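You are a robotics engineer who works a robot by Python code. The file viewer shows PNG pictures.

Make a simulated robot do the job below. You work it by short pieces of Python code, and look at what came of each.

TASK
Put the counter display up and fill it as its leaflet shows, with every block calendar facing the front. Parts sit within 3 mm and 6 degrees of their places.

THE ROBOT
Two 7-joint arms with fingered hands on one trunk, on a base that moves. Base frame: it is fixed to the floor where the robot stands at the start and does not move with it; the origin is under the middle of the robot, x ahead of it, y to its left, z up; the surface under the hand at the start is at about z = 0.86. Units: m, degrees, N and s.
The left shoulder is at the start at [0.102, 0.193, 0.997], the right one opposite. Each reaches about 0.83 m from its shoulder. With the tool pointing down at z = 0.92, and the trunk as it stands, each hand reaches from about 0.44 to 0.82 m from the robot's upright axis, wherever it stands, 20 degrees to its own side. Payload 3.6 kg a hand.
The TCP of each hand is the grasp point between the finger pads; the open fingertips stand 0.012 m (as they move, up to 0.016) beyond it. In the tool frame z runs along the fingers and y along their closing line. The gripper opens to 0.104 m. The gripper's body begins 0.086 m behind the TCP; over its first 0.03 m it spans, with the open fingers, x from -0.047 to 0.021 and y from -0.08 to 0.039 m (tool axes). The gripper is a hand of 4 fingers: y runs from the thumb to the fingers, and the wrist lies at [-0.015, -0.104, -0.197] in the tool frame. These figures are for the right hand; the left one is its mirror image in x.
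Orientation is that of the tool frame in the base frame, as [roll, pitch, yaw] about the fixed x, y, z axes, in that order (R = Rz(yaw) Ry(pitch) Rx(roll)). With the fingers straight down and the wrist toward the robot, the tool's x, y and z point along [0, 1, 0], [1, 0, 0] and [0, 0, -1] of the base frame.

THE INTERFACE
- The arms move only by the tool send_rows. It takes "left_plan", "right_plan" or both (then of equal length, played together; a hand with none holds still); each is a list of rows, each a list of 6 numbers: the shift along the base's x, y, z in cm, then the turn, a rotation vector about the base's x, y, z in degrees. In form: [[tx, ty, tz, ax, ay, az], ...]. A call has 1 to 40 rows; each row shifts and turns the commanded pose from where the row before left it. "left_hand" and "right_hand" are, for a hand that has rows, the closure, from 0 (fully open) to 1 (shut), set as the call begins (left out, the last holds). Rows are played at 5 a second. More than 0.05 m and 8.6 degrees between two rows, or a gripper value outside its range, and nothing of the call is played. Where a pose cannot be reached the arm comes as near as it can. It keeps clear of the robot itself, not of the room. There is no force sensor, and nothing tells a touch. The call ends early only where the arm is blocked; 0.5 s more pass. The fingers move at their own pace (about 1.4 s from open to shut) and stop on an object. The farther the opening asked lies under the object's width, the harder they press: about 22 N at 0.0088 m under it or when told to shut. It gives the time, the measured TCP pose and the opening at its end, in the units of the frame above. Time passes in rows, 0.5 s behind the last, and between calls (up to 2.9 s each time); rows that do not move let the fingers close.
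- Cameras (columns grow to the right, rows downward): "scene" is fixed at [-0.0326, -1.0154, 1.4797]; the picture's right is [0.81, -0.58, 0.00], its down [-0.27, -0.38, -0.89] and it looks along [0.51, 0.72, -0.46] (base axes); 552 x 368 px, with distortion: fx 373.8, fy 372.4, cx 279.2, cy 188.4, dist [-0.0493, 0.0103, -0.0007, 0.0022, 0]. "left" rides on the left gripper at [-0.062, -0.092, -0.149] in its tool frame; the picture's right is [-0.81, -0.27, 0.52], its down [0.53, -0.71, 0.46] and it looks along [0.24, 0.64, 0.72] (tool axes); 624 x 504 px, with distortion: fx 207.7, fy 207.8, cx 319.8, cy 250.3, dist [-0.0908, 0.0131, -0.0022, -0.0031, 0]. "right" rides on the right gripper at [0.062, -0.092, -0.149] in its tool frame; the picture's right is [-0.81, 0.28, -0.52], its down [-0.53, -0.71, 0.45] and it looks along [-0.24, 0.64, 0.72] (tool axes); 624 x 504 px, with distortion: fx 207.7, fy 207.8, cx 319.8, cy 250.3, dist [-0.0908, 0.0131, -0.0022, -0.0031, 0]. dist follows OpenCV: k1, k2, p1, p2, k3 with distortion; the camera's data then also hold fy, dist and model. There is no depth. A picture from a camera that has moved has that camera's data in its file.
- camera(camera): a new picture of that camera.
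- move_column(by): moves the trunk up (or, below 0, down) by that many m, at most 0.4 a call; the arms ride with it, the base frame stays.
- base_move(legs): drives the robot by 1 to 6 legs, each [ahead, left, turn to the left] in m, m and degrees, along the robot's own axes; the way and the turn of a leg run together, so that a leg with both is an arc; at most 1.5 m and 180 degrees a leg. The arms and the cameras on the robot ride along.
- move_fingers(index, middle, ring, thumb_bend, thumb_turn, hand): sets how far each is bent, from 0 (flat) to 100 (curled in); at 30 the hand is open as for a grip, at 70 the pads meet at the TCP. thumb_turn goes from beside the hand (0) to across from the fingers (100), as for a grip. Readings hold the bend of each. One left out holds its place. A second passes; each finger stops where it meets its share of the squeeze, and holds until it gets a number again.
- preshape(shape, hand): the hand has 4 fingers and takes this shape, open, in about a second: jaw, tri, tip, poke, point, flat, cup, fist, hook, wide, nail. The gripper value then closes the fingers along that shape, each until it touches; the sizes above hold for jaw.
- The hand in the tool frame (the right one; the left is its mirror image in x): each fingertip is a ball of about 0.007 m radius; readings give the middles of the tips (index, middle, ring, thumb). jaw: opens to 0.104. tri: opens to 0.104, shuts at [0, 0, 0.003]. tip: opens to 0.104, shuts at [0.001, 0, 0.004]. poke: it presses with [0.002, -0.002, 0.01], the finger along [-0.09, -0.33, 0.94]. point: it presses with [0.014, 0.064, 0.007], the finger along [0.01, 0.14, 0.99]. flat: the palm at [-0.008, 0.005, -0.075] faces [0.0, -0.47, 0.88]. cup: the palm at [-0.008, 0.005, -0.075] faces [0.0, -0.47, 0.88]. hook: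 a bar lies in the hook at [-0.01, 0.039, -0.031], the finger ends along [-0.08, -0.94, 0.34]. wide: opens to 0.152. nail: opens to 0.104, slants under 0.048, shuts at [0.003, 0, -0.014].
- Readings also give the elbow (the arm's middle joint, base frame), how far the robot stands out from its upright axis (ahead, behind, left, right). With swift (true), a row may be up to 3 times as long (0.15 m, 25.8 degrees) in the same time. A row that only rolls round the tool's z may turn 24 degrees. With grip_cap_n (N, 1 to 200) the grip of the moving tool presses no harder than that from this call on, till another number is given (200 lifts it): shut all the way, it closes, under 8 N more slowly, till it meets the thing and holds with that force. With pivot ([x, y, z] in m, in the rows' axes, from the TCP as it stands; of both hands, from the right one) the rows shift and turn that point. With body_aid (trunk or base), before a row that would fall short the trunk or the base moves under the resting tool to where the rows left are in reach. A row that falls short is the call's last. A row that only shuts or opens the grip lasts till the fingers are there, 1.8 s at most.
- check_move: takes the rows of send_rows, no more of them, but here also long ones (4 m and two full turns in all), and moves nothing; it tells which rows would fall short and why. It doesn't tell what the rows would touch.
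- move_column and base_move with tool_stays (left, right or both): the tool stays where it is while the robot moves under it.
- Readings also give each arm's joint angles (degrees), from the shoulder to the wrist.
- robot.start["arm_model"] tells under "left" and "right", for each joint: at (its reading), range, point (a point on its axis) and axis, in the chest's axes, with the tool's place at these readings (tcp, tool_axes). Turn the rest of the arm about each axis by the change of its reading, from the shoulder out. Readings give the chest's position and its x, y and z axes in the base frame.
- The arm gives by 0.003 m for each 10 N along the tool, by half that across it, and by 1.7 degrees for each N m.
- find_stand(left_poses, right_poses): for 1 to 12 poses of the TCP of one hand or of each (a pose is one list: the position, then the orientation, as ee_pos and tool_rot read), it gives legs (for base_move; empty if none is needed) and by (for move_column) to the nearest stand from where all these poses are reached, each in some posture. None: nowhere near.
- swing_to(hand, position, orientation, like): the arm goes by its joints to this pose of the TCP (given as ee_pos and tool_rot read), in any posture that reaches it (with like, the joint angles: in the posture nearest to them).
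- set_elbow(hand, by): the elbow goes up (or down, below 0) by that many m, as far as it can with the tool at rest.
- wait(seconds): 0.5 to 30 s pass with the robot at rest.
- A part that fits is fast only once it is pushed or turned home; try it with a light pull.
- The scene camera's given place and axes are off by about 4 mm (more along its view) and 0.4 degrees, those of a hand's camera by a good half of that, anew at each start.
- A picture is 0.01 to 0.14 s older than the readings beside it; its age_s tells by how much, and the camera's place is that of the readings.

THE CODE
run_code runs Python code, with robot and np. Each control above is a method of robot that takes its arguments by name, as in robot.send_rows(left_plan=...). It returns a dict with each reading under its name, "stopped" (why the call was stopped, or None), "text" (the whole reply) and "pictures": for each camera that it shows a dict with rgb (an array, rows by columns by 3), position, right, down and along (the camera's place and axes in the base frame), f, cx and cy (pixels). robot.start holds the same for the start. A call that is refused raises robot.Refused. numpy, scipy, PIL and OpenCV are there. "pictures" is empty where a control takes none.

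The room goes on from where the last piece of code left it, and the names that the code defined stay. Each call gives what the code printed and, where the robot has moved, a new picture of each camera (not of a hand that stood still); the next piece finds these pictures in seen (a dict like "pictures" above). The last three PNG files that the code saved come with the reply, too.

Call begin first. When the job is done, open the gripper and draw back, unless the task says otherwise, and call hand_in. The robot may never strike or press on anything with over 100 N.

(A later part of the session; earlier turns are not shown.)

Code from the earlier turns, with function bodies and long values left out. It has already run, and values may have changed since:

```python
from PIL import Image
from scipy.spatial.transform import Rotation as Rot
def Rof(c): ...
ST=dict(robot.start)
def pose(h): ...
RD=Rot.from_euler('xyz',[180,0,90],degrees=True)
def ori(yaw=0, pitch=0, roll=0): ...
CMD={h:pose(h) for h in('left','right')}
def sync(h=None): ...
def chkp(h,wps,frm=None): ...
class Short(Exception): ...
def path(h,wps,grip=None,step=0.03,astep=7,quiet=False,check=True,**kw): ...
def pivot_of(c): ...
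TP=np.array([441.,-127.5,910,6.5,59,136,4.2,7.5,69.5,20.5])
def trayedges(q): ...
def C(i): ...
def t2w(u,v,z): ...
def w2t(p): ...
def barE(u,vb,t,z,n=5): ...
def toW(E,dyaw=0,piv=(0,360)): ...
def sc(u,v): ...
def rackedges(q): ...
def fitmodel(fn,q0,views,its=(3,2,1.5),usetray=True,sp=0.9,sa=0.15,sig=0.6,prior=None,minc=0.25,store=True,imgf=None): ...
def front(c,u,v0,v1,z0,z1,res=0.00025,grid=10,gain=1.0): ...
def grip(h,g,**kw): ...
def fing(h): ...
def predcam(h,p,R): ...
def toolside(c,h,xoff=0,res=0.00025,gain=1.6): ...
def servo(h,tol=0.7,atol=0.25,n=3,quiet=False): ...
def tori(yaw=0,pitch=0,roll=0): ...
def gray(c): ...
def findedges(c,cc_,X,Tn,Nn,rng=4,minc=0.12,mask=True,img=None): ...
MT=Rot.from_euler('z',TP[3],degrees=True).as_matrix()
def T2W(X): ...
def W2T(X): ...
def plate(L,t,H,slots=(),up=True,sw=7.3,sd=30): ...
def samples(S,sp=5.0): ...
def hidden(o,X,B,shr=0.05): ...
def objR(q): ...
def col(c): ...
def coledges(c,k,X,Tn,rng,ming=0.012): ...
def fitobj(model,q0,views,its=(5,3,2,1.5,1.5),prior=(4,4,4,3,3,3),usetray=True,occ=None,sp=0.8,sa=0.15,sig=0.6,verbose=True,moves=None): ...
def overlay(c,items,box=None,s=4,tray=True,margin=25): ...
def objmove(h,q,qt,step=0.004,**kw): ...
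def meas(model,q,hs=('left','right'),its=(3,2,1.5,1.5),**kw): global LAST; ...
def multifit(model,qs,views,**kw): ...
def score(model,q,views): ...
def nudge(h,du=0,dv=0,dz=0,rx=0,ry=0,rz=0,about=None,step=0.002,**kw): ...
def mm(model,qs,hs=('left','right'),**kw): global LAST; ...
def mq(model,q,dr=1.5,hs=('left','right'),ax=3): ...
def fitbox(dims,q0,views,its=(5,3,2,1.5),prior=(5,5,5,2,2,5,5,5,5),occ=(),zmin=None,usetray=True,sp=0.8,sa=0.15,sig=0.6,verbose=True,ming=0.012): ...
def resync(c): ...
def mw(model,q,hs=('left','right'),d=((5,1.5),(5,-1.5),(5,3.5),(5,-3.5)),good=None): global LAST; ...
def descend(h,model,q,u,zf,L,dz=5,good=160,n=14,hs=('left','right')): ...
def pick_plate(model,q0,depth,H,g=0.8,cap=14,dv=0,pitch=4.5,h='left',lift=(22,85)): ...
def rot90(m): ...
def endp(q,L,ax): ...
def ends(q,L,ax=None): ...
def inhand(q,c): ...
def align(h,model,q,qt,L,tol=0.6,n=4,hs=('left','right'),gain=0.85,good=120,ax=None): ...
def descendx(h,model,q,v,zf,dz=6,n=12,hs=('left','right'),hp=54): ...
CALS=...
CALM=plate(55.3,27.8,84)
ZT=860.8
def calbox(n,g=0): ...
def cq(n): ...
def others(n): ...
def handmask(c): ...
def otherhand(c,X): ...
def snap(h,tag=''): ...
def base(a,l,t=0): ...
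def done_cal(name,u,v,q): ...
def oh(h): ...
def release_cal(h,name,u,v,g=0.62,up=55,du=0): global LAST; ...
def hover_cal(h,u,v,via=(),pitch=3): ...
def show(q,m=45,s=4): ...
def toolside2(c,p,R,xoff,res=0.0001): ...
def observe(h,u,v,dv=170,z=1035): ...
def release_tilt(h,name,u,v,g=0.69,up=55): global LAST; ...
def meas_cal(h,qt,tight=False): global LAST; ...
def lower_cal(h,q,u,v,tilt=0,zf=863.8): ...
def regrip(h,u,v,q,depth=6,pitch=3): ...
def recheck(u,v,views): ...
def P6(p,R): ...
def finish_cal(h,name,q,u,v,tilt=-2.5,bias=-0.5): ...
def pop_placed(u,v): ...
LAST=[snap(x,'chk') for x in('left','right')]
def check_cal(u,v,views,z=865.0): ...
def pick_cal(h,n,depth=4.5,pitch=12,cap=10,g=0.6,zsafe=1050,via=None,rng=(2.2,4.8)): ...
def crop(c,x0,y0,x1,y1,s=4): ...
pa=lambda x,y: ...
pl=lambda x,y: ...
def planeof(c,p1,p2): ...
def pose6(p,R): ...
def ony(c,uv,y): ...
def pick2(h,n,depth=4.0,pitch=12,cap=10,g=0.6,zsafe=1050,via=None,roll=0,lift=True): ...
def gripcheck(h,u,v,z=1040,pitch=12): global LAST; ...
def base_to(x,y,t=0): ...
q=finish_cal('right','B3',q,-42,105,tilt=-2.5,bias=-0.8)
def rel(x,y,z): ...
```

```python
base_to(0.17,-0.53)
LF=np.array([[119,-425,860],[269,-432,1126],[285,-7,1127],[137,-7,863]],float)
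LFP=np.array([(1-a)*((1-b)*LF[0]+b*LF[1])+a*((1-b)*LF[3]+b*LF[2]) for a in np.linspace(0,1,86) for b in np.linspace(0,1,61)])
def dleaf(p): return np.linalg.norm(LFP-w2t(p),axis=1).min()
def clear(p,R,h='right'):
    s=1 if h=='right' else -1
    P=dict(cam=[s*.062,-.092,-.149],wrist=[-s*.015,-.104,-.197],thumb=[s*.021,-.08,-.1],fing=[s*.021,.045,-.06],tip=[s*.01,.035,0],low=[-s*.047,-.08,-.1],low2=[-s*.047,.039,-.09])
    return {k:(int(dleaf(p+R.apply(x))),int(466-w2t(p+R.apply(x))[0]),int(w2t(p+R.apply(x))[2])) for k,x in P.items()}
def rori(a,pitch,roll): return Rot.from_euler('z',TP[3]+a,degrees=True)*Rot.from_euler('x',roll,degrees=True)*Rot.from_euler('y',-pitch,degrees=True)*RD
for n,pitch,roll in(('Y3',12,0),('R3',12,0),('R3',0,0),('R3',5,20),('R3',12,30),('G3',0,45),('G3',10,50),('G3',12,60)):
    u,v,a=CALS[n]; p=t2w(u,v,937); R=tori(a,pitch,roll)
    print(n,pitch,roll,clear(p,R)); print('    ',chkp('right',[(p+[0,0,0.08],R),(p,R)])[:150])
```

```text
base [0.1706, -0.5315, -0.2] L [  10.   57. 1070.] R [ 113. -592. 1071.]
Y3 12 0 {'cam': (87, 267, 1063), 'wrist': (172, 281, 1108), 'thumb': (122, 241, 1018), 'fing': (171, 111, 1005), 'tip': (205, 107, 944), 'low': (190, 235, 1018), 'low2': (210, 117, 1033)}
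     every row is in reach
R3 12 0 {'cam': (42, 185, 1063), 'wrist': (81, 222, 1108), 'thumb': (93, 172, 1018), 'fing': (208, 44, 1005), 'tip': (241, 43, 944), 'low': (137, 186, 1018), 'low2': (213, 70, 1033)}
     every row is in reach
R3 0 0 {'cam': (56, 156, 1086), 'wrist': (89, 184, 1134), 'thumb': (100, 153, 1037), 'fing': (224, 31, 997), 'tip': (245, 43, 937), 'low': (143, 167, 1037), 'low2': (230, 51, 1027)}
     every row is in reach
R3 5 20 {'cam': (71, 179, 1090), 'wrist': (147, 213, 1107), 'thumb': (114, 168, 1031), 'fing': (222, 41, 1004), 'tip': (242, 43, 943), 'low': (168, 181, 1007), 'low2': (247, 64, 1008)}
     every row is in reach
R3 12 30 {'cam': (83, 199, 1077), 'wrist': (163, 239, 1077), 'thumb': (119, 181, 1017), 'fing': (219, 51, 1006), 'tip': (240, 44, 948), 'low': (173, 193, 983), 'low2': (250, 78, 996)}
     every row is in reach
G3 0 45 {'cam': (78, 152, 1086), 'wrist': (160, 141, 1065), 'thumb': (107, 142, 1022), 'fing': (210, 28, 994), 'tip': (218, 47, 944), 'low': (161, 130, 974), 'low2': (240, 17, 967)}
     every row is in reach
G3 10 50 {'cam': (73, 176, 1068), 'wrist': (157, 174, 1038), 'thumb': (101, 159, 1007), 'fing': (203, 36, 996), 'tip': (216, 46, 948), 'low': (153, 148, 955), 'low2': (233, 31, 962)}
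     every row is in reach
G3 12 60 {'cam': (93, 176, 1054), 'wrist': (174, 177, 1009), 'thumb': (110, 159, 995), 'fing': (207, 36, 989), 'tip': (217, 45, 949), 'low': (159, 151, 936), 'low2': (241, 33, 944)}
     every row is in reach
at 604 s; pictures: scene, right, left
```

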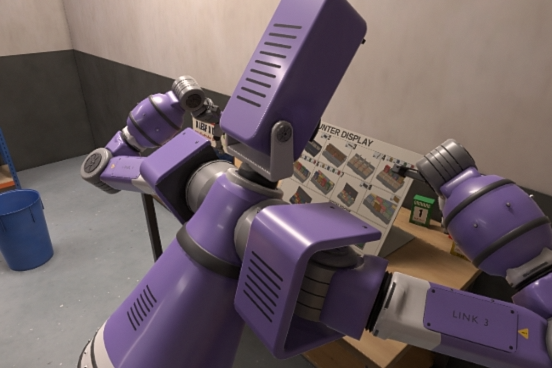

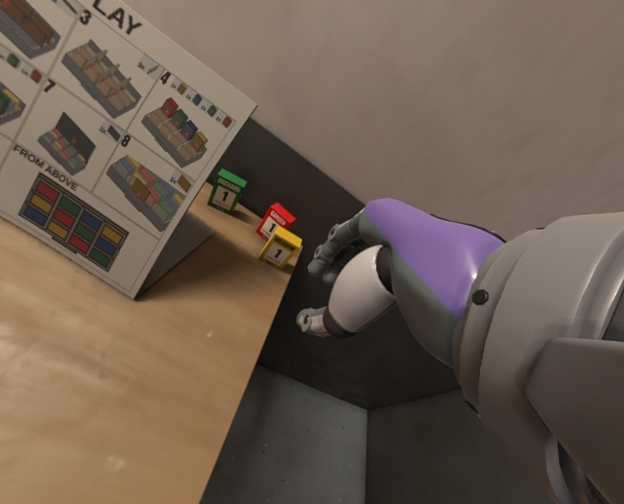

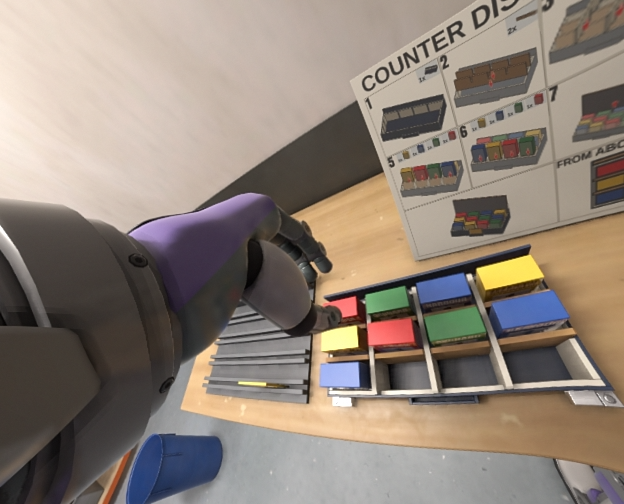

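```python
pick2('right','Y3',depth=4.0,g=0.65,via=[(t2w(200,-585,1050),tori(5.5,12))])
print(ST['right_elbow'])
```

```text
best [ 323.67 -562.7   860.85   -0.01    0.01    5.29] score 66.22
tcp [ 324.7 -562.4  941.8] aim [ 324.5 -562.6  940.8]
right tri w 0.0258 [60.0, 61.0, 100.0, 61.0, 100.0] [[0.0089, 0.0203, 0.0038], [-0.0093, 0.0201, 0.0029], [-0.025, -0.0044, -0.0663], [0.0, -0.0192, 0.0035]]
right tri w 0.0258 [60.0, 61.0, 100.0, 61.0, 100.0] [[0.0089, 0.0203, 0.0038], [-0.0093, 0.0201, 0.0029], [-0.025, -0.0044, -0.0663], [0.0, -0.0192, 0.0035]]
[0.516, -0.8789, 1.0945]
at 613 s; pictures: scene, right
```

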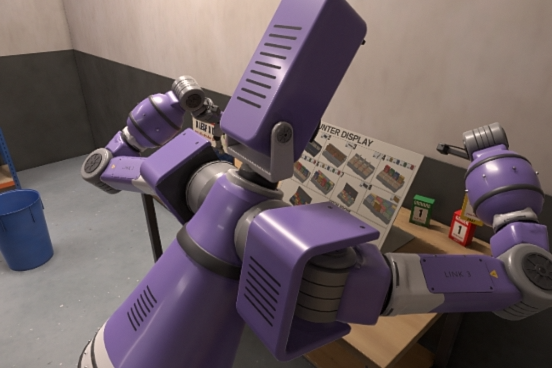

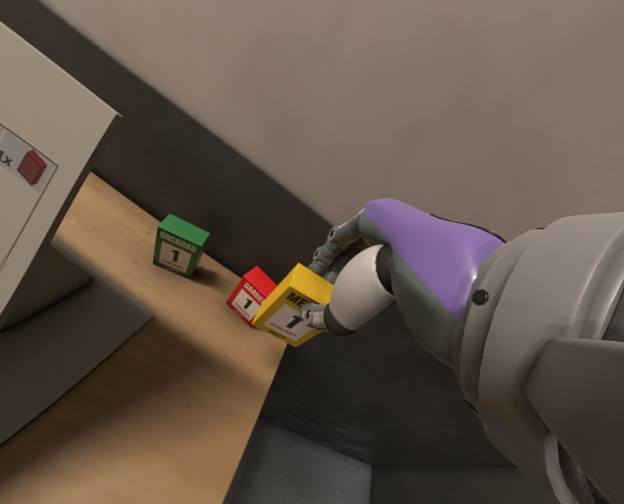

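```python
path('right',[(t2w(170,-560,1050),tori(0,12),0.015)],quiet=True)
base_to(-0.01,-0.47)
path('left',[(rel(0.47,0.30,1.07),ori(10,10))],quiet=True)
q,d=gripcheck('right',0,-440)
```

```text
base [-0.0176, -0.4685, -0.0] L [-163.  142. 1070.] R [  -5. -476. 1052.]
best [   4.16 -442.41  958.84   -0.26   -1.76   -0.18] score 141.73
  in hand [ -1.3 -11.7  80.7] yaw,rx,ry [-0.44 -0.27  9.93]
  depth 2.5
at 623 s; pictures: scene, right, left, a.png
```

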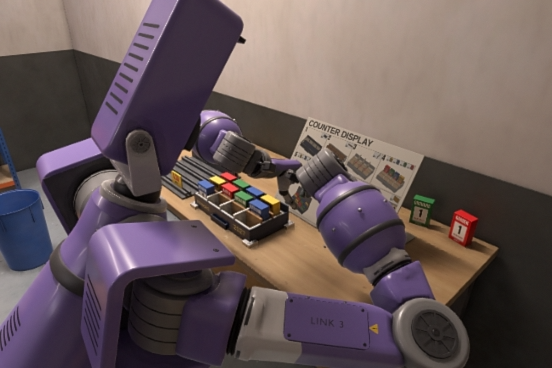

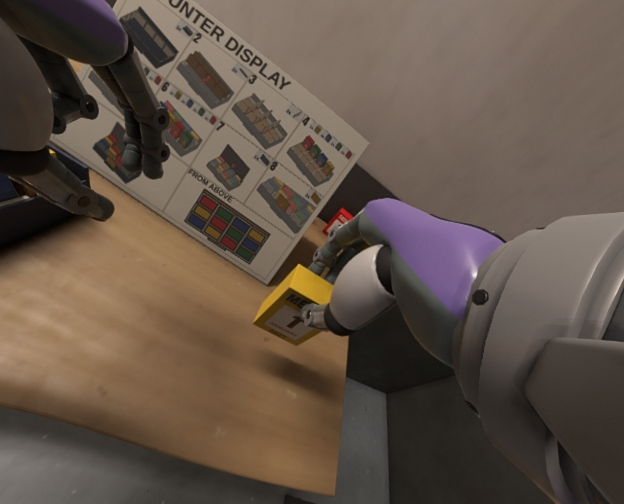

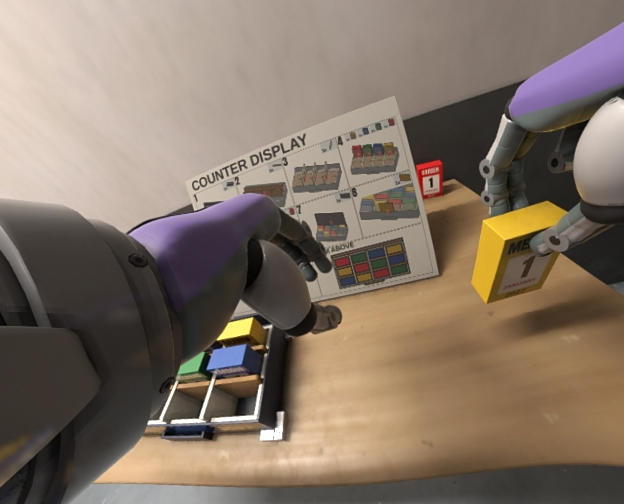

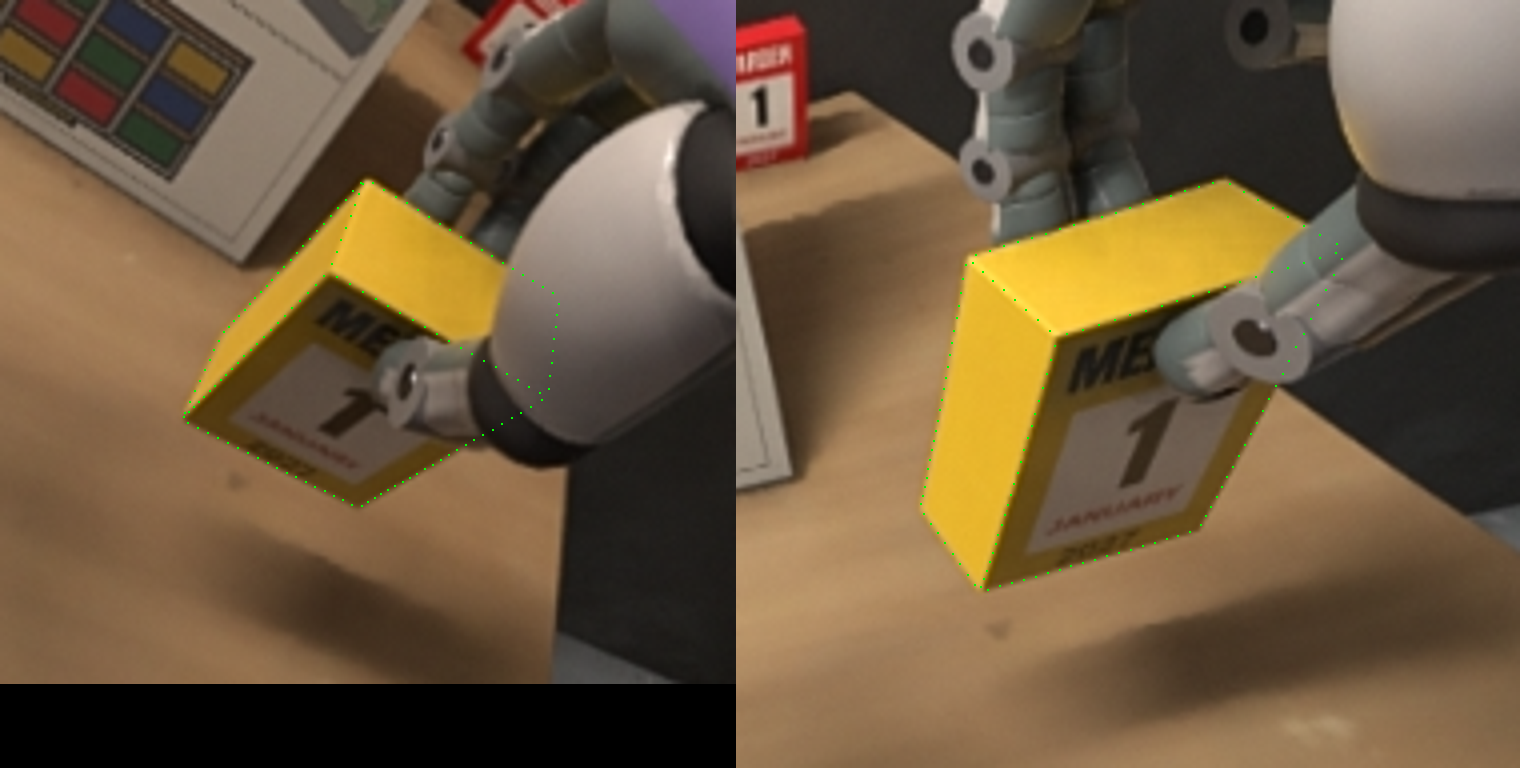

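```python
path('right',[(t2w(0,-440,1058),None,0.01)],quiet=True)
base_to(-0.09,-0.01); fing('right')
observe('left',-42,35,dv=175)
q=hover_cal('right',-42,35,pitch=12)
q=finish_cal('right','Y3',q,-42,35,tilt=-2.5,bias=-0.3)
```

```text
base [-0.0872, -0.0147, -0.2] L [ -23.  194. 1035.] R [ -19.   21. 1058.]
right tri w 0.0241 [60.0, 61.0, 100.0, 61.0, 100.0] [[0.0096, 0.0203, 0.0043], [-0.0097, 0.0194, 0.004], [-0.0246, -0.0036, -0.066], [0.0001, -0.0189, 0.0026]]
best [-38.82  34.14 958.07  -0.28  -1.69  -1.47] score 138.11
  in hand [ -1.1 -12.4  80. ] yaw,rx,ry [-1.74 -0.28 10.14]
best [-39.74  34.52 930.01   0.23  -1.15   2.07] score 136.67
  in hand [ -1.3 -11.   80.8] yaw,rx,ry [ 0.41 -0.24  9.09]
best [-42.74  34.15 927.55  -1.01   0.26  -0.2 ] score 136.88
  in hand [ -1.8 -11.7  80.4] yaw,rx,ry [ 0.23 -0.99  9.48]
best [-42.44  33.9  902.79  -0.75  -1.29  -0.13] score 109.01
  in hand [ -2.9 -10.8  81. ] yaw,rx,ry [ 0.24 -1.68  9.33]
best [-40.94  33.57 882.42  -0.81  -2.57   0.44] score 74.27
  in hand [-4.6 -9.8 81.5] yaw,rx,ry [ 0.83 -2.8   9.1 ]
best [-41.55  34.12 866.02  -1.4   -2.49  -2.16] score 53.11
  in hand [-6.1 -9.4 81.3] yaw,rx,ry [-1.39 -4.16  9.27]
right tri w 0.0319 [57.0, 56.0, 100.0, 59.0, 100.0] [[0.009, 0.0243, 0.0037], [-0.0103, 0.0254, 0.0033], [-0.0246, -0.0036, -0.066], [0.0001, -0.0229, 0.0027]]
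best [-42.43  36.77 865.04  -0.     0.    -1.95] score 68.74
CELL -42 35 off [-0.4  1.8  0.  -0.   0.  -2. ]
best [  1.54  35.8  865.07  -0.    -0.    -1.87] score 79.6
CELL 0 35 off [ 1.5  0.8  0.1 -0.  -0.  -1.9]
at 641 s; pictures: scene, right, left, a.png
```

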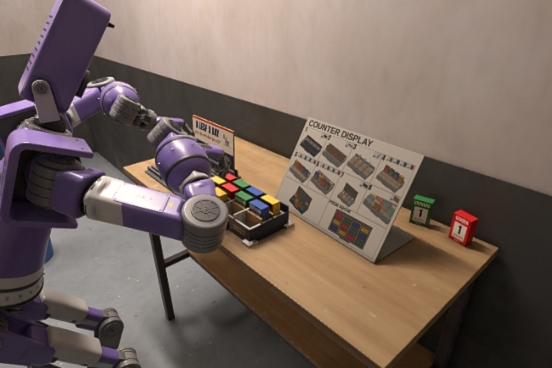

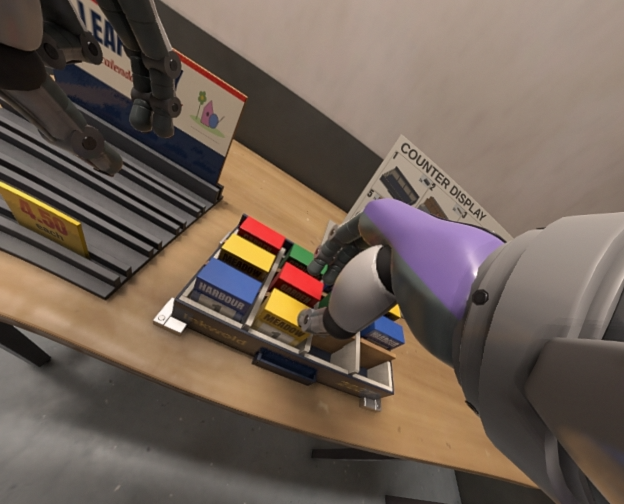

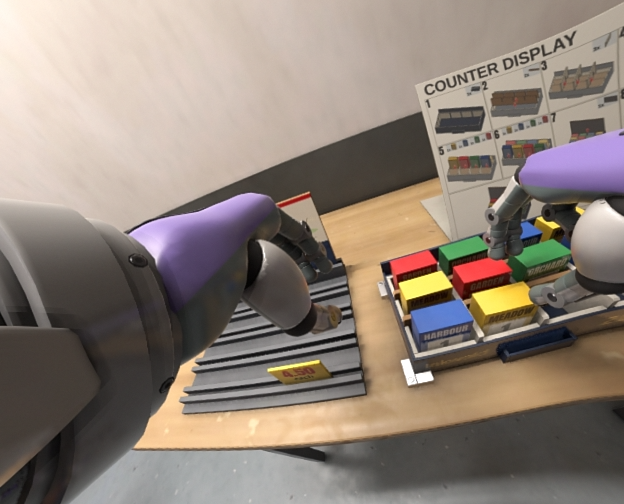

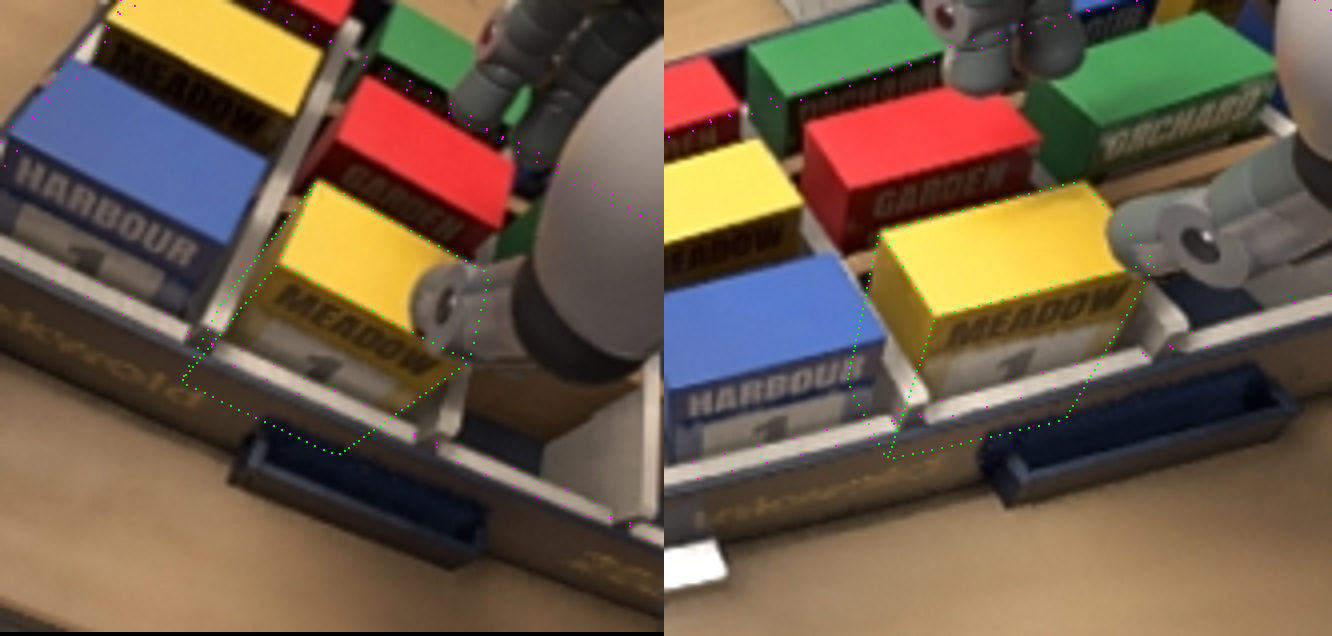

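```python
def to_far():
    path('right',[(CMD['right'][0]+[0,0,0.06],None,0.02),(rel(0.47,-0.19,1.07),ori(8,12))],quiet=True)
    base_to(0.02,-0.53)
    path('left',[(rel(0.47,0.30,1.07),ori(10,10)),(rel(0.28,0.46,1.07),ori(25,5))],quiet=True)
    base_to(0.17,-0.53)
to_far()
u,v,a=CALS['R3']; R=tori(a,5,25)
wp=[(t2w(250,-600,1040),R),(t2w(u-15,v-40,1010),R),(t2w(u,v-12,975),R)]
p0,R0_=CMD['right']
for p,Rr in wp:
    for s in(0.25,0.5,0.75,1):
        Rs=Rot.from_rotvec(s*(Rr*R0_.inv()).as_rotvec())*R0_; c=clear(p0+s*(p-p0),Rs); print(min(x[0] for x in c.values()),min(x[1] for x in c.values()),end=' | ')
    p0,R0_=p,Rr
print(chkp('right',wp))
```

```text
base [0.0202, -0.5219, -0.3] L [   4. -314. 1036.] R [ -23. -592. 1071.]
base [0.1708, -0.5306, -0.1] L [  14.   57. 1069.] R [ 124. -616. 1069.]
178 275 | 172 243 | 172 211 | 177 178 | 176 148 | 155 118 | 136 87 | 122 57 | 113 53 | 104 49 | 96 46 | 89 42 | every row is in reach
at 654 s; pictures: scene, right, left
```

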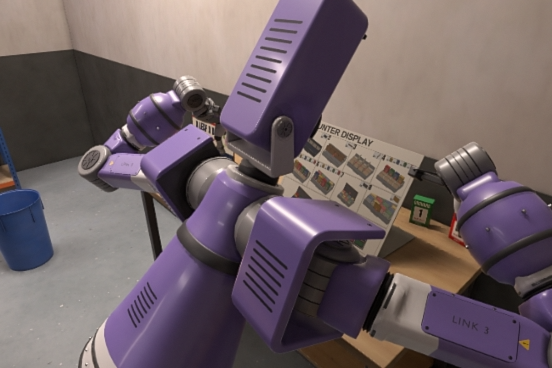

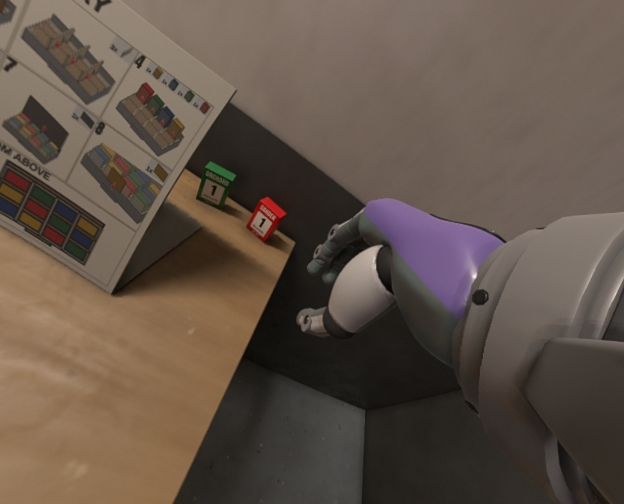

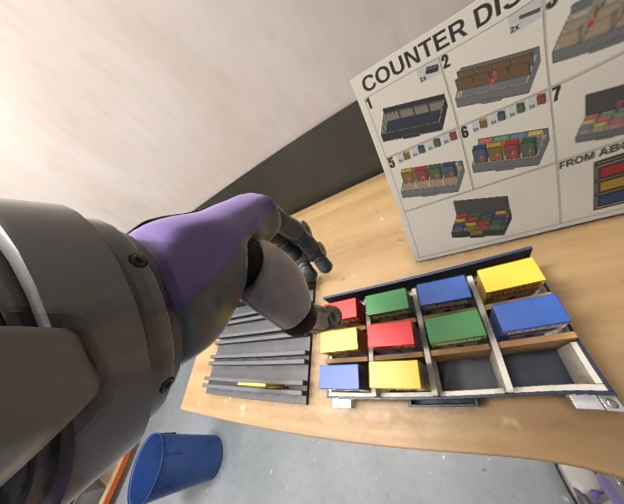

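```python
def pick_roll(n,pitch,roll,wp,depth=13,g=0.58,h='right'):
    u,v,a=CALS[n]; top_=ZT+84; grip(h,g)
    path(h,wp,quiet=True,step=0.02)
    c=snap(h,'pre'); q=multifit(CALM,[cq(n)+d for d in(np.zeros(6),[3,0,0,0,0,0],[-3,0,0,0,0,0])],[c],its=(4,3,2,1.5),prior=(3,3,0.3,0.1,0.1,3),usetray=False,occ=others(n)); resync(c)
    overlay(c,[(CALM,q)],s=4,margin=40).save('a.png')
    if np.abs(q[:2]-[u,v]).max()>5 or score(CALM,q,[c])<30: raise Short('calendar not where expected')
    u,v,a=q[0],q[1],q[5]; R=tori(a,pitch,roll); off=Rot.from_euler('z',a,degrees=True).apply([0.8,0,0])
    p=t2w(u+off[0],v+off[1],top_-depth)-R.apply([0,0,0.004])
    path(h,[(p-R.apply([0,0,0.012])+[0,0,0.022],R,0.008),(p,None,0.006)],quiet=True)
    grip(h,1.0,grip_cap_n=12)
    if not 0.019<ST[h+'_gripper_width']<0.032: raise Short('bad grip')
    nudge(h,dz=15,step=0.004); fing(h); del CALS[n]; return p,R,q
pR,RR,qR=pick_roll('R3',5,25,wp)
```

```text
best [ 385.45 -527.67  860.81   -0.01    0.    -11.85] score 36.58
right tri w 0.0214 [62.0, 62.0, 100.0, 61.0, 100.0] [[0.0092, 0.0175, 0.0044], [-0.0091, 0.0169, 0.0046], [-0.0256, -0.006, -0.0656], [0.0007, -0.0216, 0.0033]]
at 663 s; pictures: scene, right, a.png
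```

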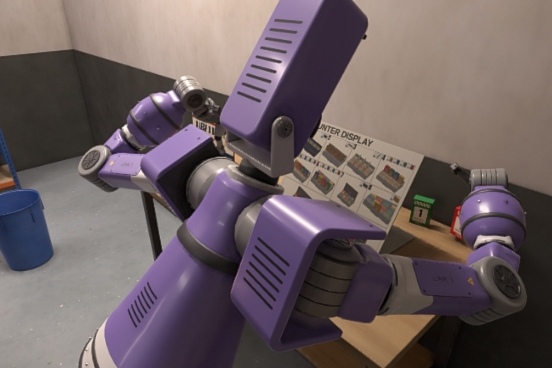

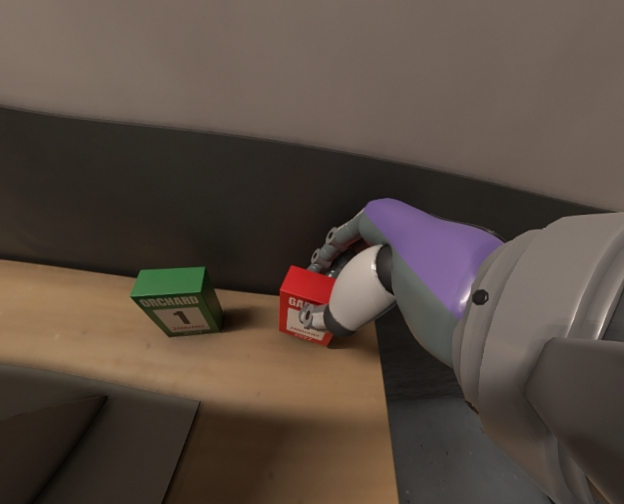

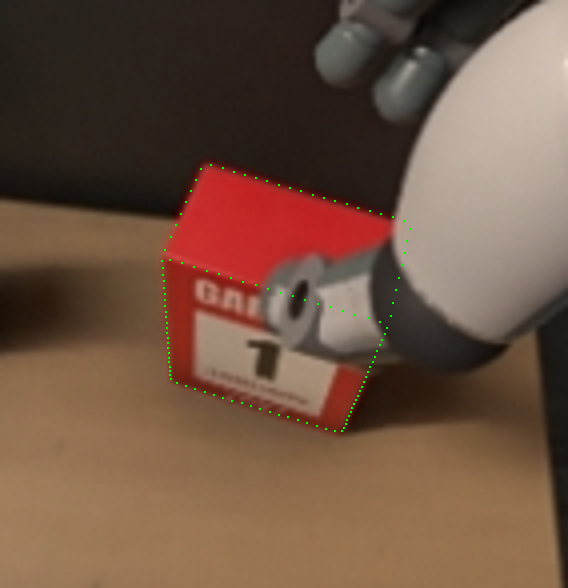

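```python
def stage(n,p,R,q,us,vs,as_,mid,h='right',g=0.58):
    Q=Rot.from_euler('z',as_-q[5],degrees=True); c0=t2w(q[0],q[1],ZT); ps=t2w(us,vs,ZT)+Q.apply(p-c0); Rs=Q*R
    wp=mid+[(ps+[0,0,0.04],Rs,0.015),(ps+[0,0,0.008],None,0.008),(ps+[0,0,-0.0003],None,0.003)]
    path(h,wp[:-2],quiet=True); path(h,wp[-2:],quiet=True); print('tcp',np.round(w2t(pose(h)[0]),1),np.round(w2t(ps),1))
    grip(h,g)
    path(h,[(ps-Rs.apply([0,0,0.012])+[0,0,0.022],None,0.006),(ps-Rs.apply([0,0,0.03])+[0,0,0.06],None,0.015)],quiet=True)
    CALS[n]=[us,vs,as_]; c=snap(h,'staged')
    q=multifit(CALM,[cq(n)+d for d in(np.zeros(6),[3,0,0,0,0,0],[-3,0,0,0,0,0],[0,3,0,0,0,0],[0,-3,0,0,0,0])],[c],its=(4,3,2,1.5),prior=(3,3,0.3,0.1,0.1,3),usetray=False,occ=others(n))
    CALS[n]=[q[0],q[1],q[5]]; overlay(c,[(CALM,q)],s=4,margin=40).save('a.png')
stage('R3',pR,RR,qR,140,-545,3,[(pR+[0,0,0.04]+MT@np.array([-10,-30,0])*1e-3,None,0.012)])
```

```text
tcp [ 140.4 -546.8  935.1] [ 140.5 -546.7  935.4]
best [ 142.34 -546.34  860.79   -0.01    0.      2.93] score 36.11
at 673 s; pictures: scene, right, a.png
```

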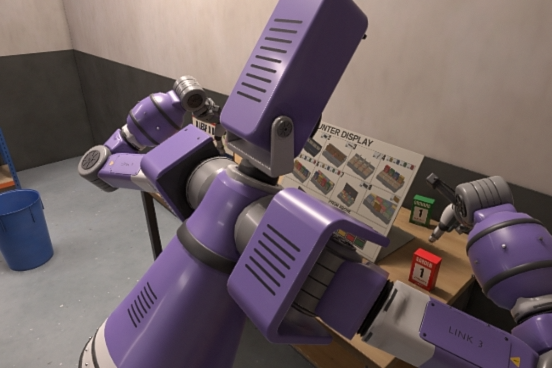

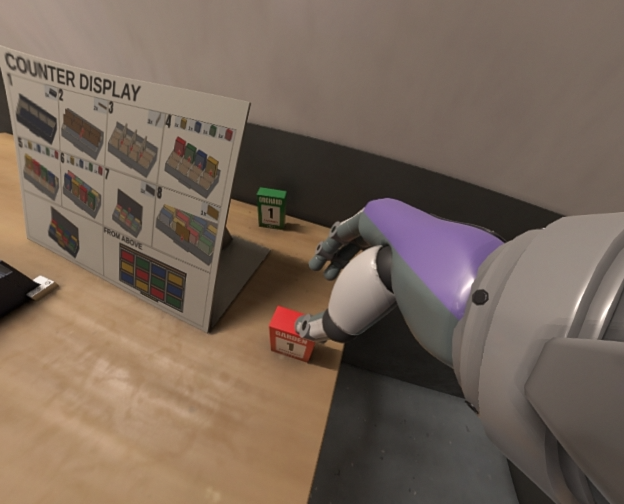

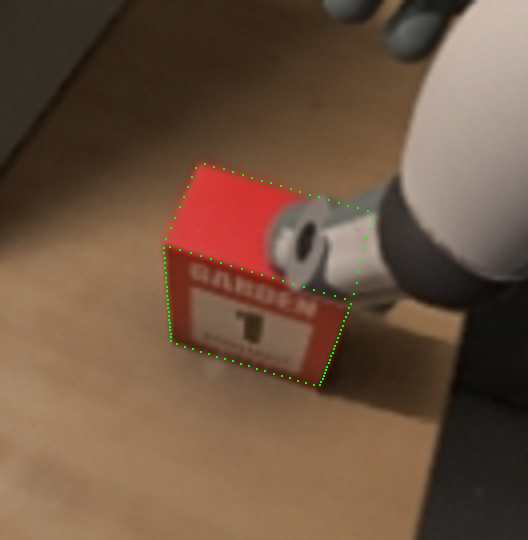

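```python
pick2('right','R3',depth=4.0,via=[(t2w(150,-560,1020),tori(3,12,10))])
base_to(-0.01,-0.47)
path('left',[(rel(0.47,0.30,1.07),ori(10,10))],quiet=True)
q,d=gripcheck('right',0,-440)
```

```text
best [ 141.13 -545.51  860.77   -0.     -0.      1.59] score 69.02
tcp [ 140.4 -544.5  941.3] aim [ 141.9 -545.5  940.8]
right tri w 0.0246 [62.0, 61.0, 100.0, 60.0, 100.0] [[0.0092, 0.0183, 0.0043], [-0.008, 0.0184, 0.0043], [-0.0251, -0.0049, -0.0646], [0.0004, -0.0201, 0.0028]]
right tri w 0.0246 [62.0, 61.0, 100.0, 60.0, 100.0] [[0.0092, 0.0183, 0.0043], [-0.008, 0.0184, 0.0043], [-0.0259, -0.0035, -0.0658], [0.0004, -0.0201, 0.0028]]
base [-0.0086, -0.4684, -0.5] L [-156.  138. 1069.] R [ -29. -465. 1050.]
best [   2.08 -438.74  959.77    1.49   -1.11   -0.45] score 138.02
  in hand [  0.9 -13.5  80.1] yaw,rx,ry [-0.46  1.42 10.89]
  depth 2.7
at 689 s; pictures: scene, right, left, a.png
```

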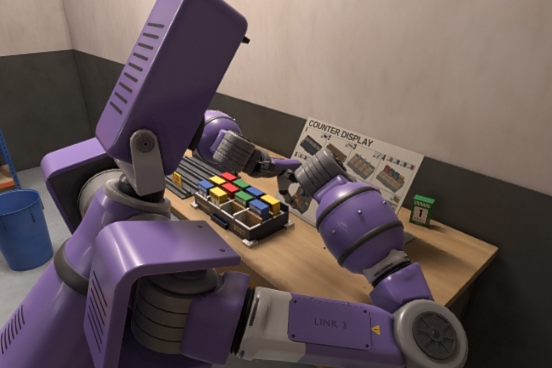

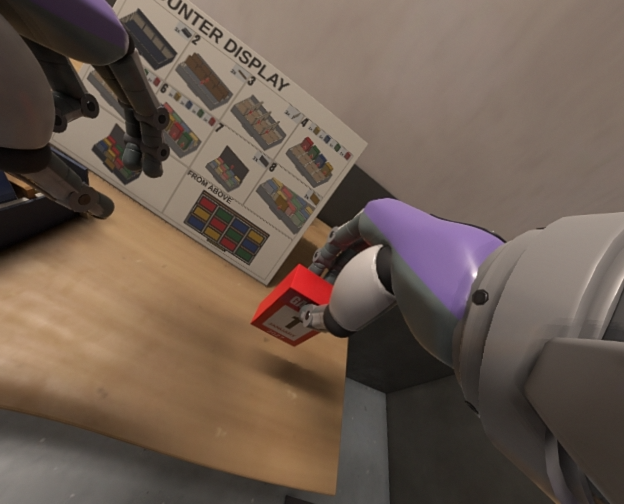

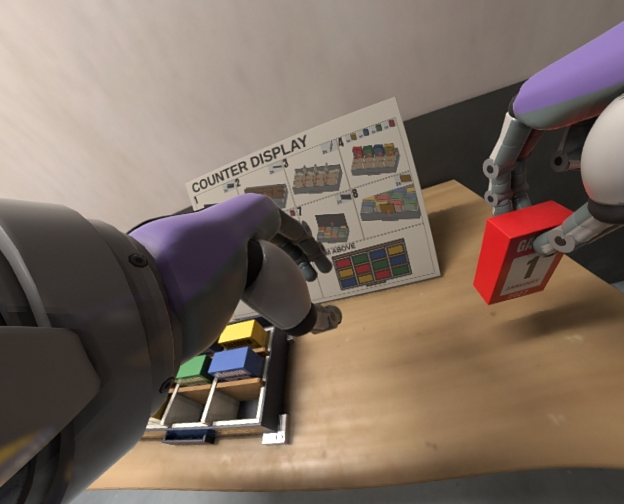

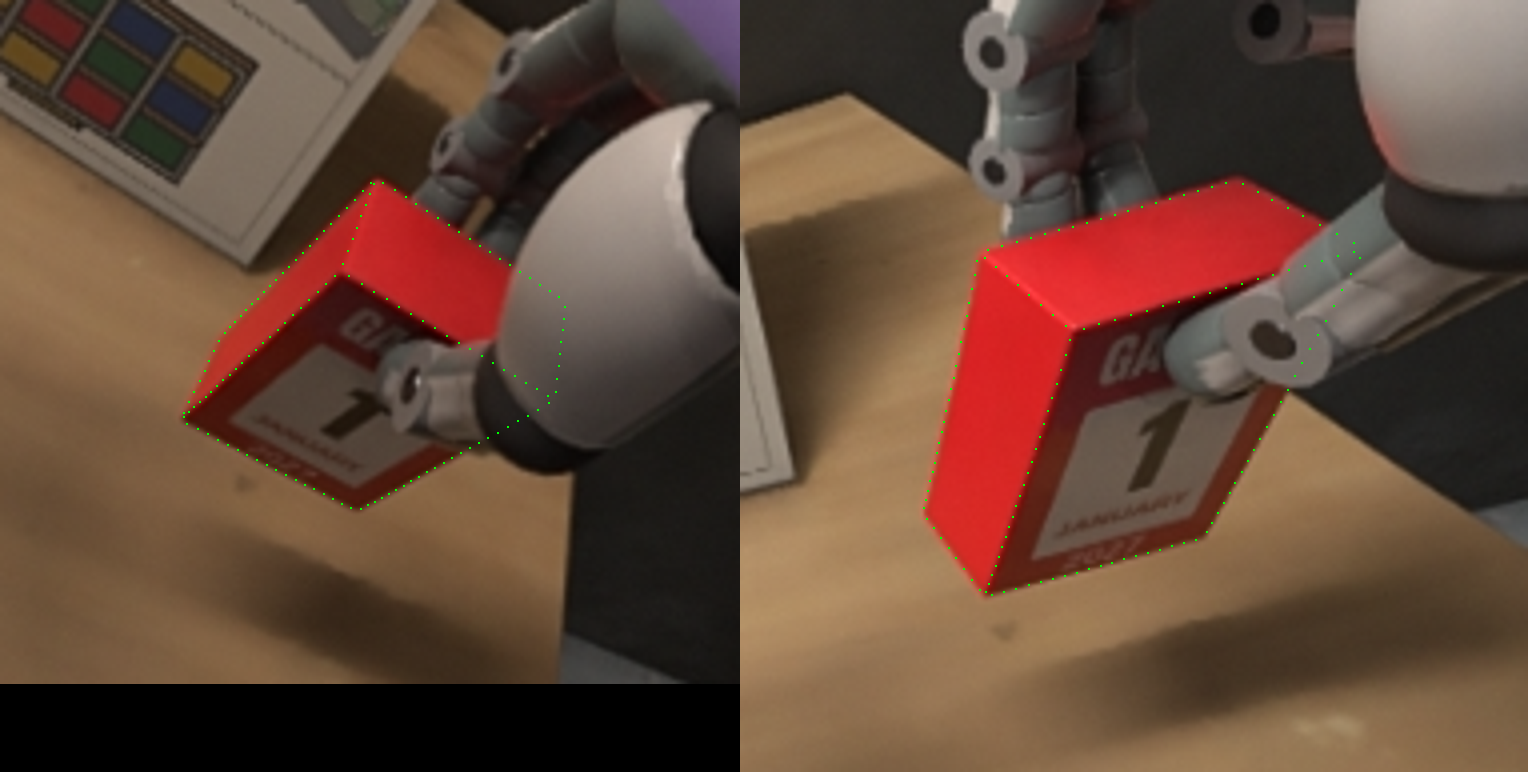

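```python
def relcam(q,c): k=C(c); Rk=Rof(k); return Rk@(T2W(q[:3])-k['position']),Rk@MT@objR(q)
def fromcam(r,c):
    k=C(c); Rk=Rof(k); return np.r_[W2T(k['position']+Rk.T@r[0]),Rot.from_matrix(MT.T@Rk.T@r[1]).as_rotvec(degrees=True)]
def meas_rel(h,r):
    global LAST
    LAST=[snap(x,'ins') for x in(h,oh(h))]
    for k in range(2):
        qf=fitobj(CALM,fromcam(r,LAST[0]),LAST,its=(2.5,1.5),prior=(0.8,0.8,0.8,0.2,0.3,1.5),verbose=False)
    qp=fromcam(r,LAST[0]); print('  rigid',np.round(qp,1),'fit',np.round(qf,1),'score',round(score(CALM,qf,LAST))); return qp,qf
def finish2(h,name,q,u,v,tilt=-2.5,bias=-0.3):
    for z,tl in((929,0),(905,tilt*0.5)):
        qt=np.array([u+bias,v,z,0,tl,0.])
        for i in range(3):
            objmove(h,q,qt,step=0.006); q=meas_cal(h,qt,z<920)
            if abs(q[2]-z)>3.5: raise Short('unexpected height')
            if z>920: r0=relcam(q,LAST[0])
            else: print('  rigid',np.round(fromcam(r0,LAST[0]),1))
            if np.abs(q[:2]-qt[:2]).max()<1.6 and np.abs(q[3:5]-qt[3:5]).max()<1.2 and abs(q[5])<2.5: break
        else: raise Short('does not settle')
    q=(q+fromcam(r0,LAST[0]))/2; r=relcam(q,LAST[0])
    qt=np.array([u+bias,v,880,0,tilt,0.]); objmove(h,q,qt,step=0.006); qp,qf=meas_rel(h,r); q=(qp+qf)/2
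    if abs(q[2]-880)>3.5 or np.abs(q[:2]-qt[:2]).max()>2.5: raise Short('off at 880')
    qt=np.array([u+bias,v,864.6,0,tilt,0.]); objmove(h,q,qt,step=0.004); qp,qf=meas_rel(h,r); q=(qp+qf)/2
    if q[2]>865.6:
        if q[2]>868.5: raise Short('held up')
        nudge(h,dz=max(-2,864.8-q[2]))
    q=release_tilt(h,name,u,v); show(q); recheck(u+42,v,LAST); return q
path('right',[(t2w(0,-440,1058),None,0.01)],quiet=True)
base_to(-0.085,-0.08); fing('right')
observe('left',-42,-35,dv=175)
q=hover_cal('right',-42,-35,pitch=12)
q=finish2('right','R3',q,-42,-35)
```

```text
base [-0.0839, -0.0874, -0.5] L [ -33.  126. 1035.] R [ -31.  -48. 1058.]
right tri w 0.0244 [62.0, 61.0, 100.0, 60.0, 100.0] [[0.008, 0.0181, 0.0042], [-0.0088, 0.0179, 0.0043], [-0.0259, -0.0035, -0.0658], [-0.0003, -0.0199, 0.0028]]
best [-39.72 -33.42 957.24   1.58  -1.29  -0.2 ] score 135.82
  in hand [  1.  -13.6  80.1] yaw,rx,ry [-0.41  1.6  10.81]
best [-41.51 -35.26 930.8    0.55   0.06   0.33] score 133.71
  in hand [  1.5 -13.5  79.7] yaw,rx,ry [-0.25  1.93 10.7 ]
best [-43.31 -36.31 904.84  -0.93  -1.11  -0.12] score 110.76
  in hand [  1.  -13.5  79.3] yaw,rx,ry [-0.22  1.43 10.69]
  rigid [-43.2 -35.8 904.4  -0.4  -1.1  -0.2]
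  rigid [-42.5 -34.4 881.1   0.2  -2.5  -0.1] fit [-42.9 -34.6 880.8   0.1  -2.5  -0.1] score 63
  rigid [-41.8 -34.7 866.8   0.2  -2.7   0.3] fit [-42.3 -35.2 867.    0.1  -2.7   1.1] score 53
right tri w 0.0325 [58.0, 58.0, 100.0, 57.0, 100.0] [[0.0076, 0.0223, 0.0037], [-0.0092, 0.0227, 0.0039], [-0.0259, -0.0035, -0.0658], [-0.0016, -0.0249, 0.0031]]
best [-40.56 -36.51 865.04  -0.     0.     1.44] score 78.43
CELL -42 -35 off [ 1.4 -1.5  0.  -0.   0.   1.4]
best [  0.14 -34.8  865.04  -0.    -0.     1.67] score 71.89
CELL 0 -35 off [ 0.1  0.2  0.  -0.  -0.   1.7]
at 705 s; pictures: scene, right, left, a.png
```

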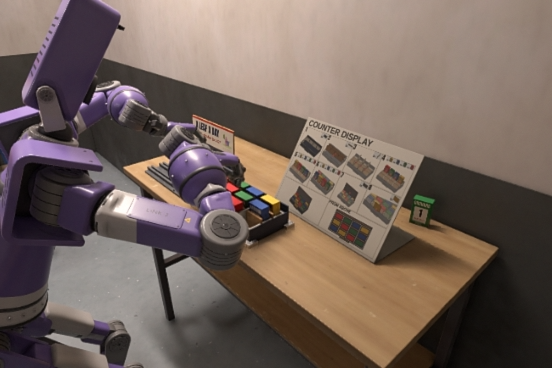

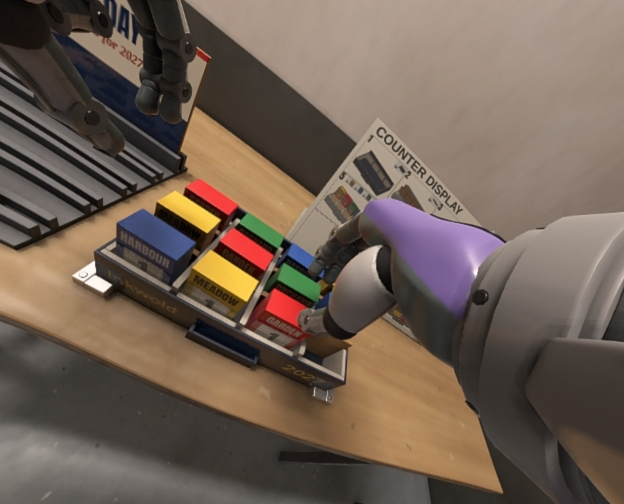

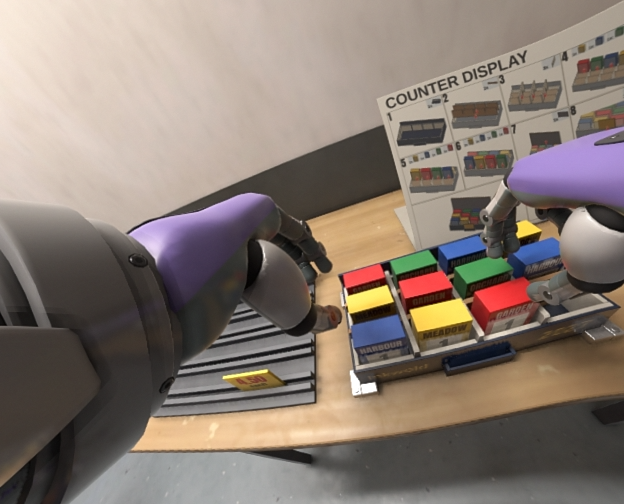

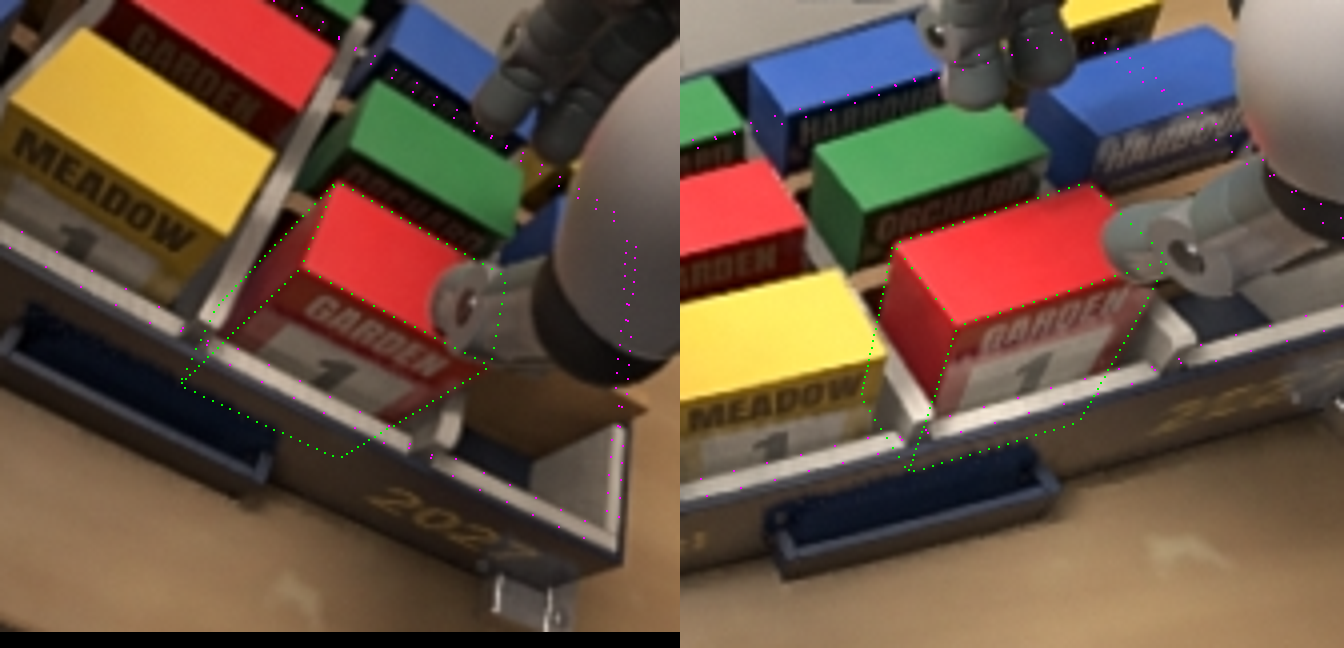

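```python
path('right',[(CMD['right'][0]+[0,0,0.05],None,0.02),(t2w(0,-330,1060),ori(0,12))],quiet=True)
SV=[]
def camat(h,cam_t,R):
    s=1 if h=='right' else -1
    return T2W(np.array(cam_t,float))-R.apply([s*.062,-.092,-.149])
def look(h,cam_t,R,tag='sv'):
    p=camat(h,cam_t,R)
    if p[2]<0.975: print('too low',p); return
    t=chkp(h,[(p,R)])
    if not t.startswith('every'): print(t[:120]); return
    path(h,[(p,R)],quiet=True); c=snap(h,tag); print('view',c['id'],'tcp',np.round(w2t(p))); return c
for cam,R in(((-40,60,1150),tori(0,-20,0)),((-30,-30,1150),tori(0,-20,0)),((-90,20,1130),tori(0,0,0))):
    c=look('left',cam,R)
    if c is not None: SV.append(c)
Image.fromarray(np.hstack([c['rgb'] for c in SV])).save('a.png')
```

```text
Traceback (most recent call last):
  File "code136", line 13, in <module>
    c=look('left',cam,R)
  File "code136", line 11, in look
    path(h,[(p,R)],quiet=True); c=snap(h,tag); print('view',c['id'],'tcp',np.round(w2t(p))); return c
                                  ~~~~^^^^^^^
  File "code76", line 16, in snap
    c=_snap(h,tag); c['ow']=ST[('left' if h=='right' else 'right')+'_gripper_width']; return c
  File "code24", line 50, in snap
    c=dict(cam(h)); c['hand']=h; c['tag']=tag; c['tcp'],c['Rt']=pose(h); c['id']=len(VIEWS); c['w']=ST[h+'_gripper_width']; c['cmd']=CMD[h]
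           ~~~^^^
TypeError: 'tuple' object is not callable
at 711 s; pictures: scene, right, left
```

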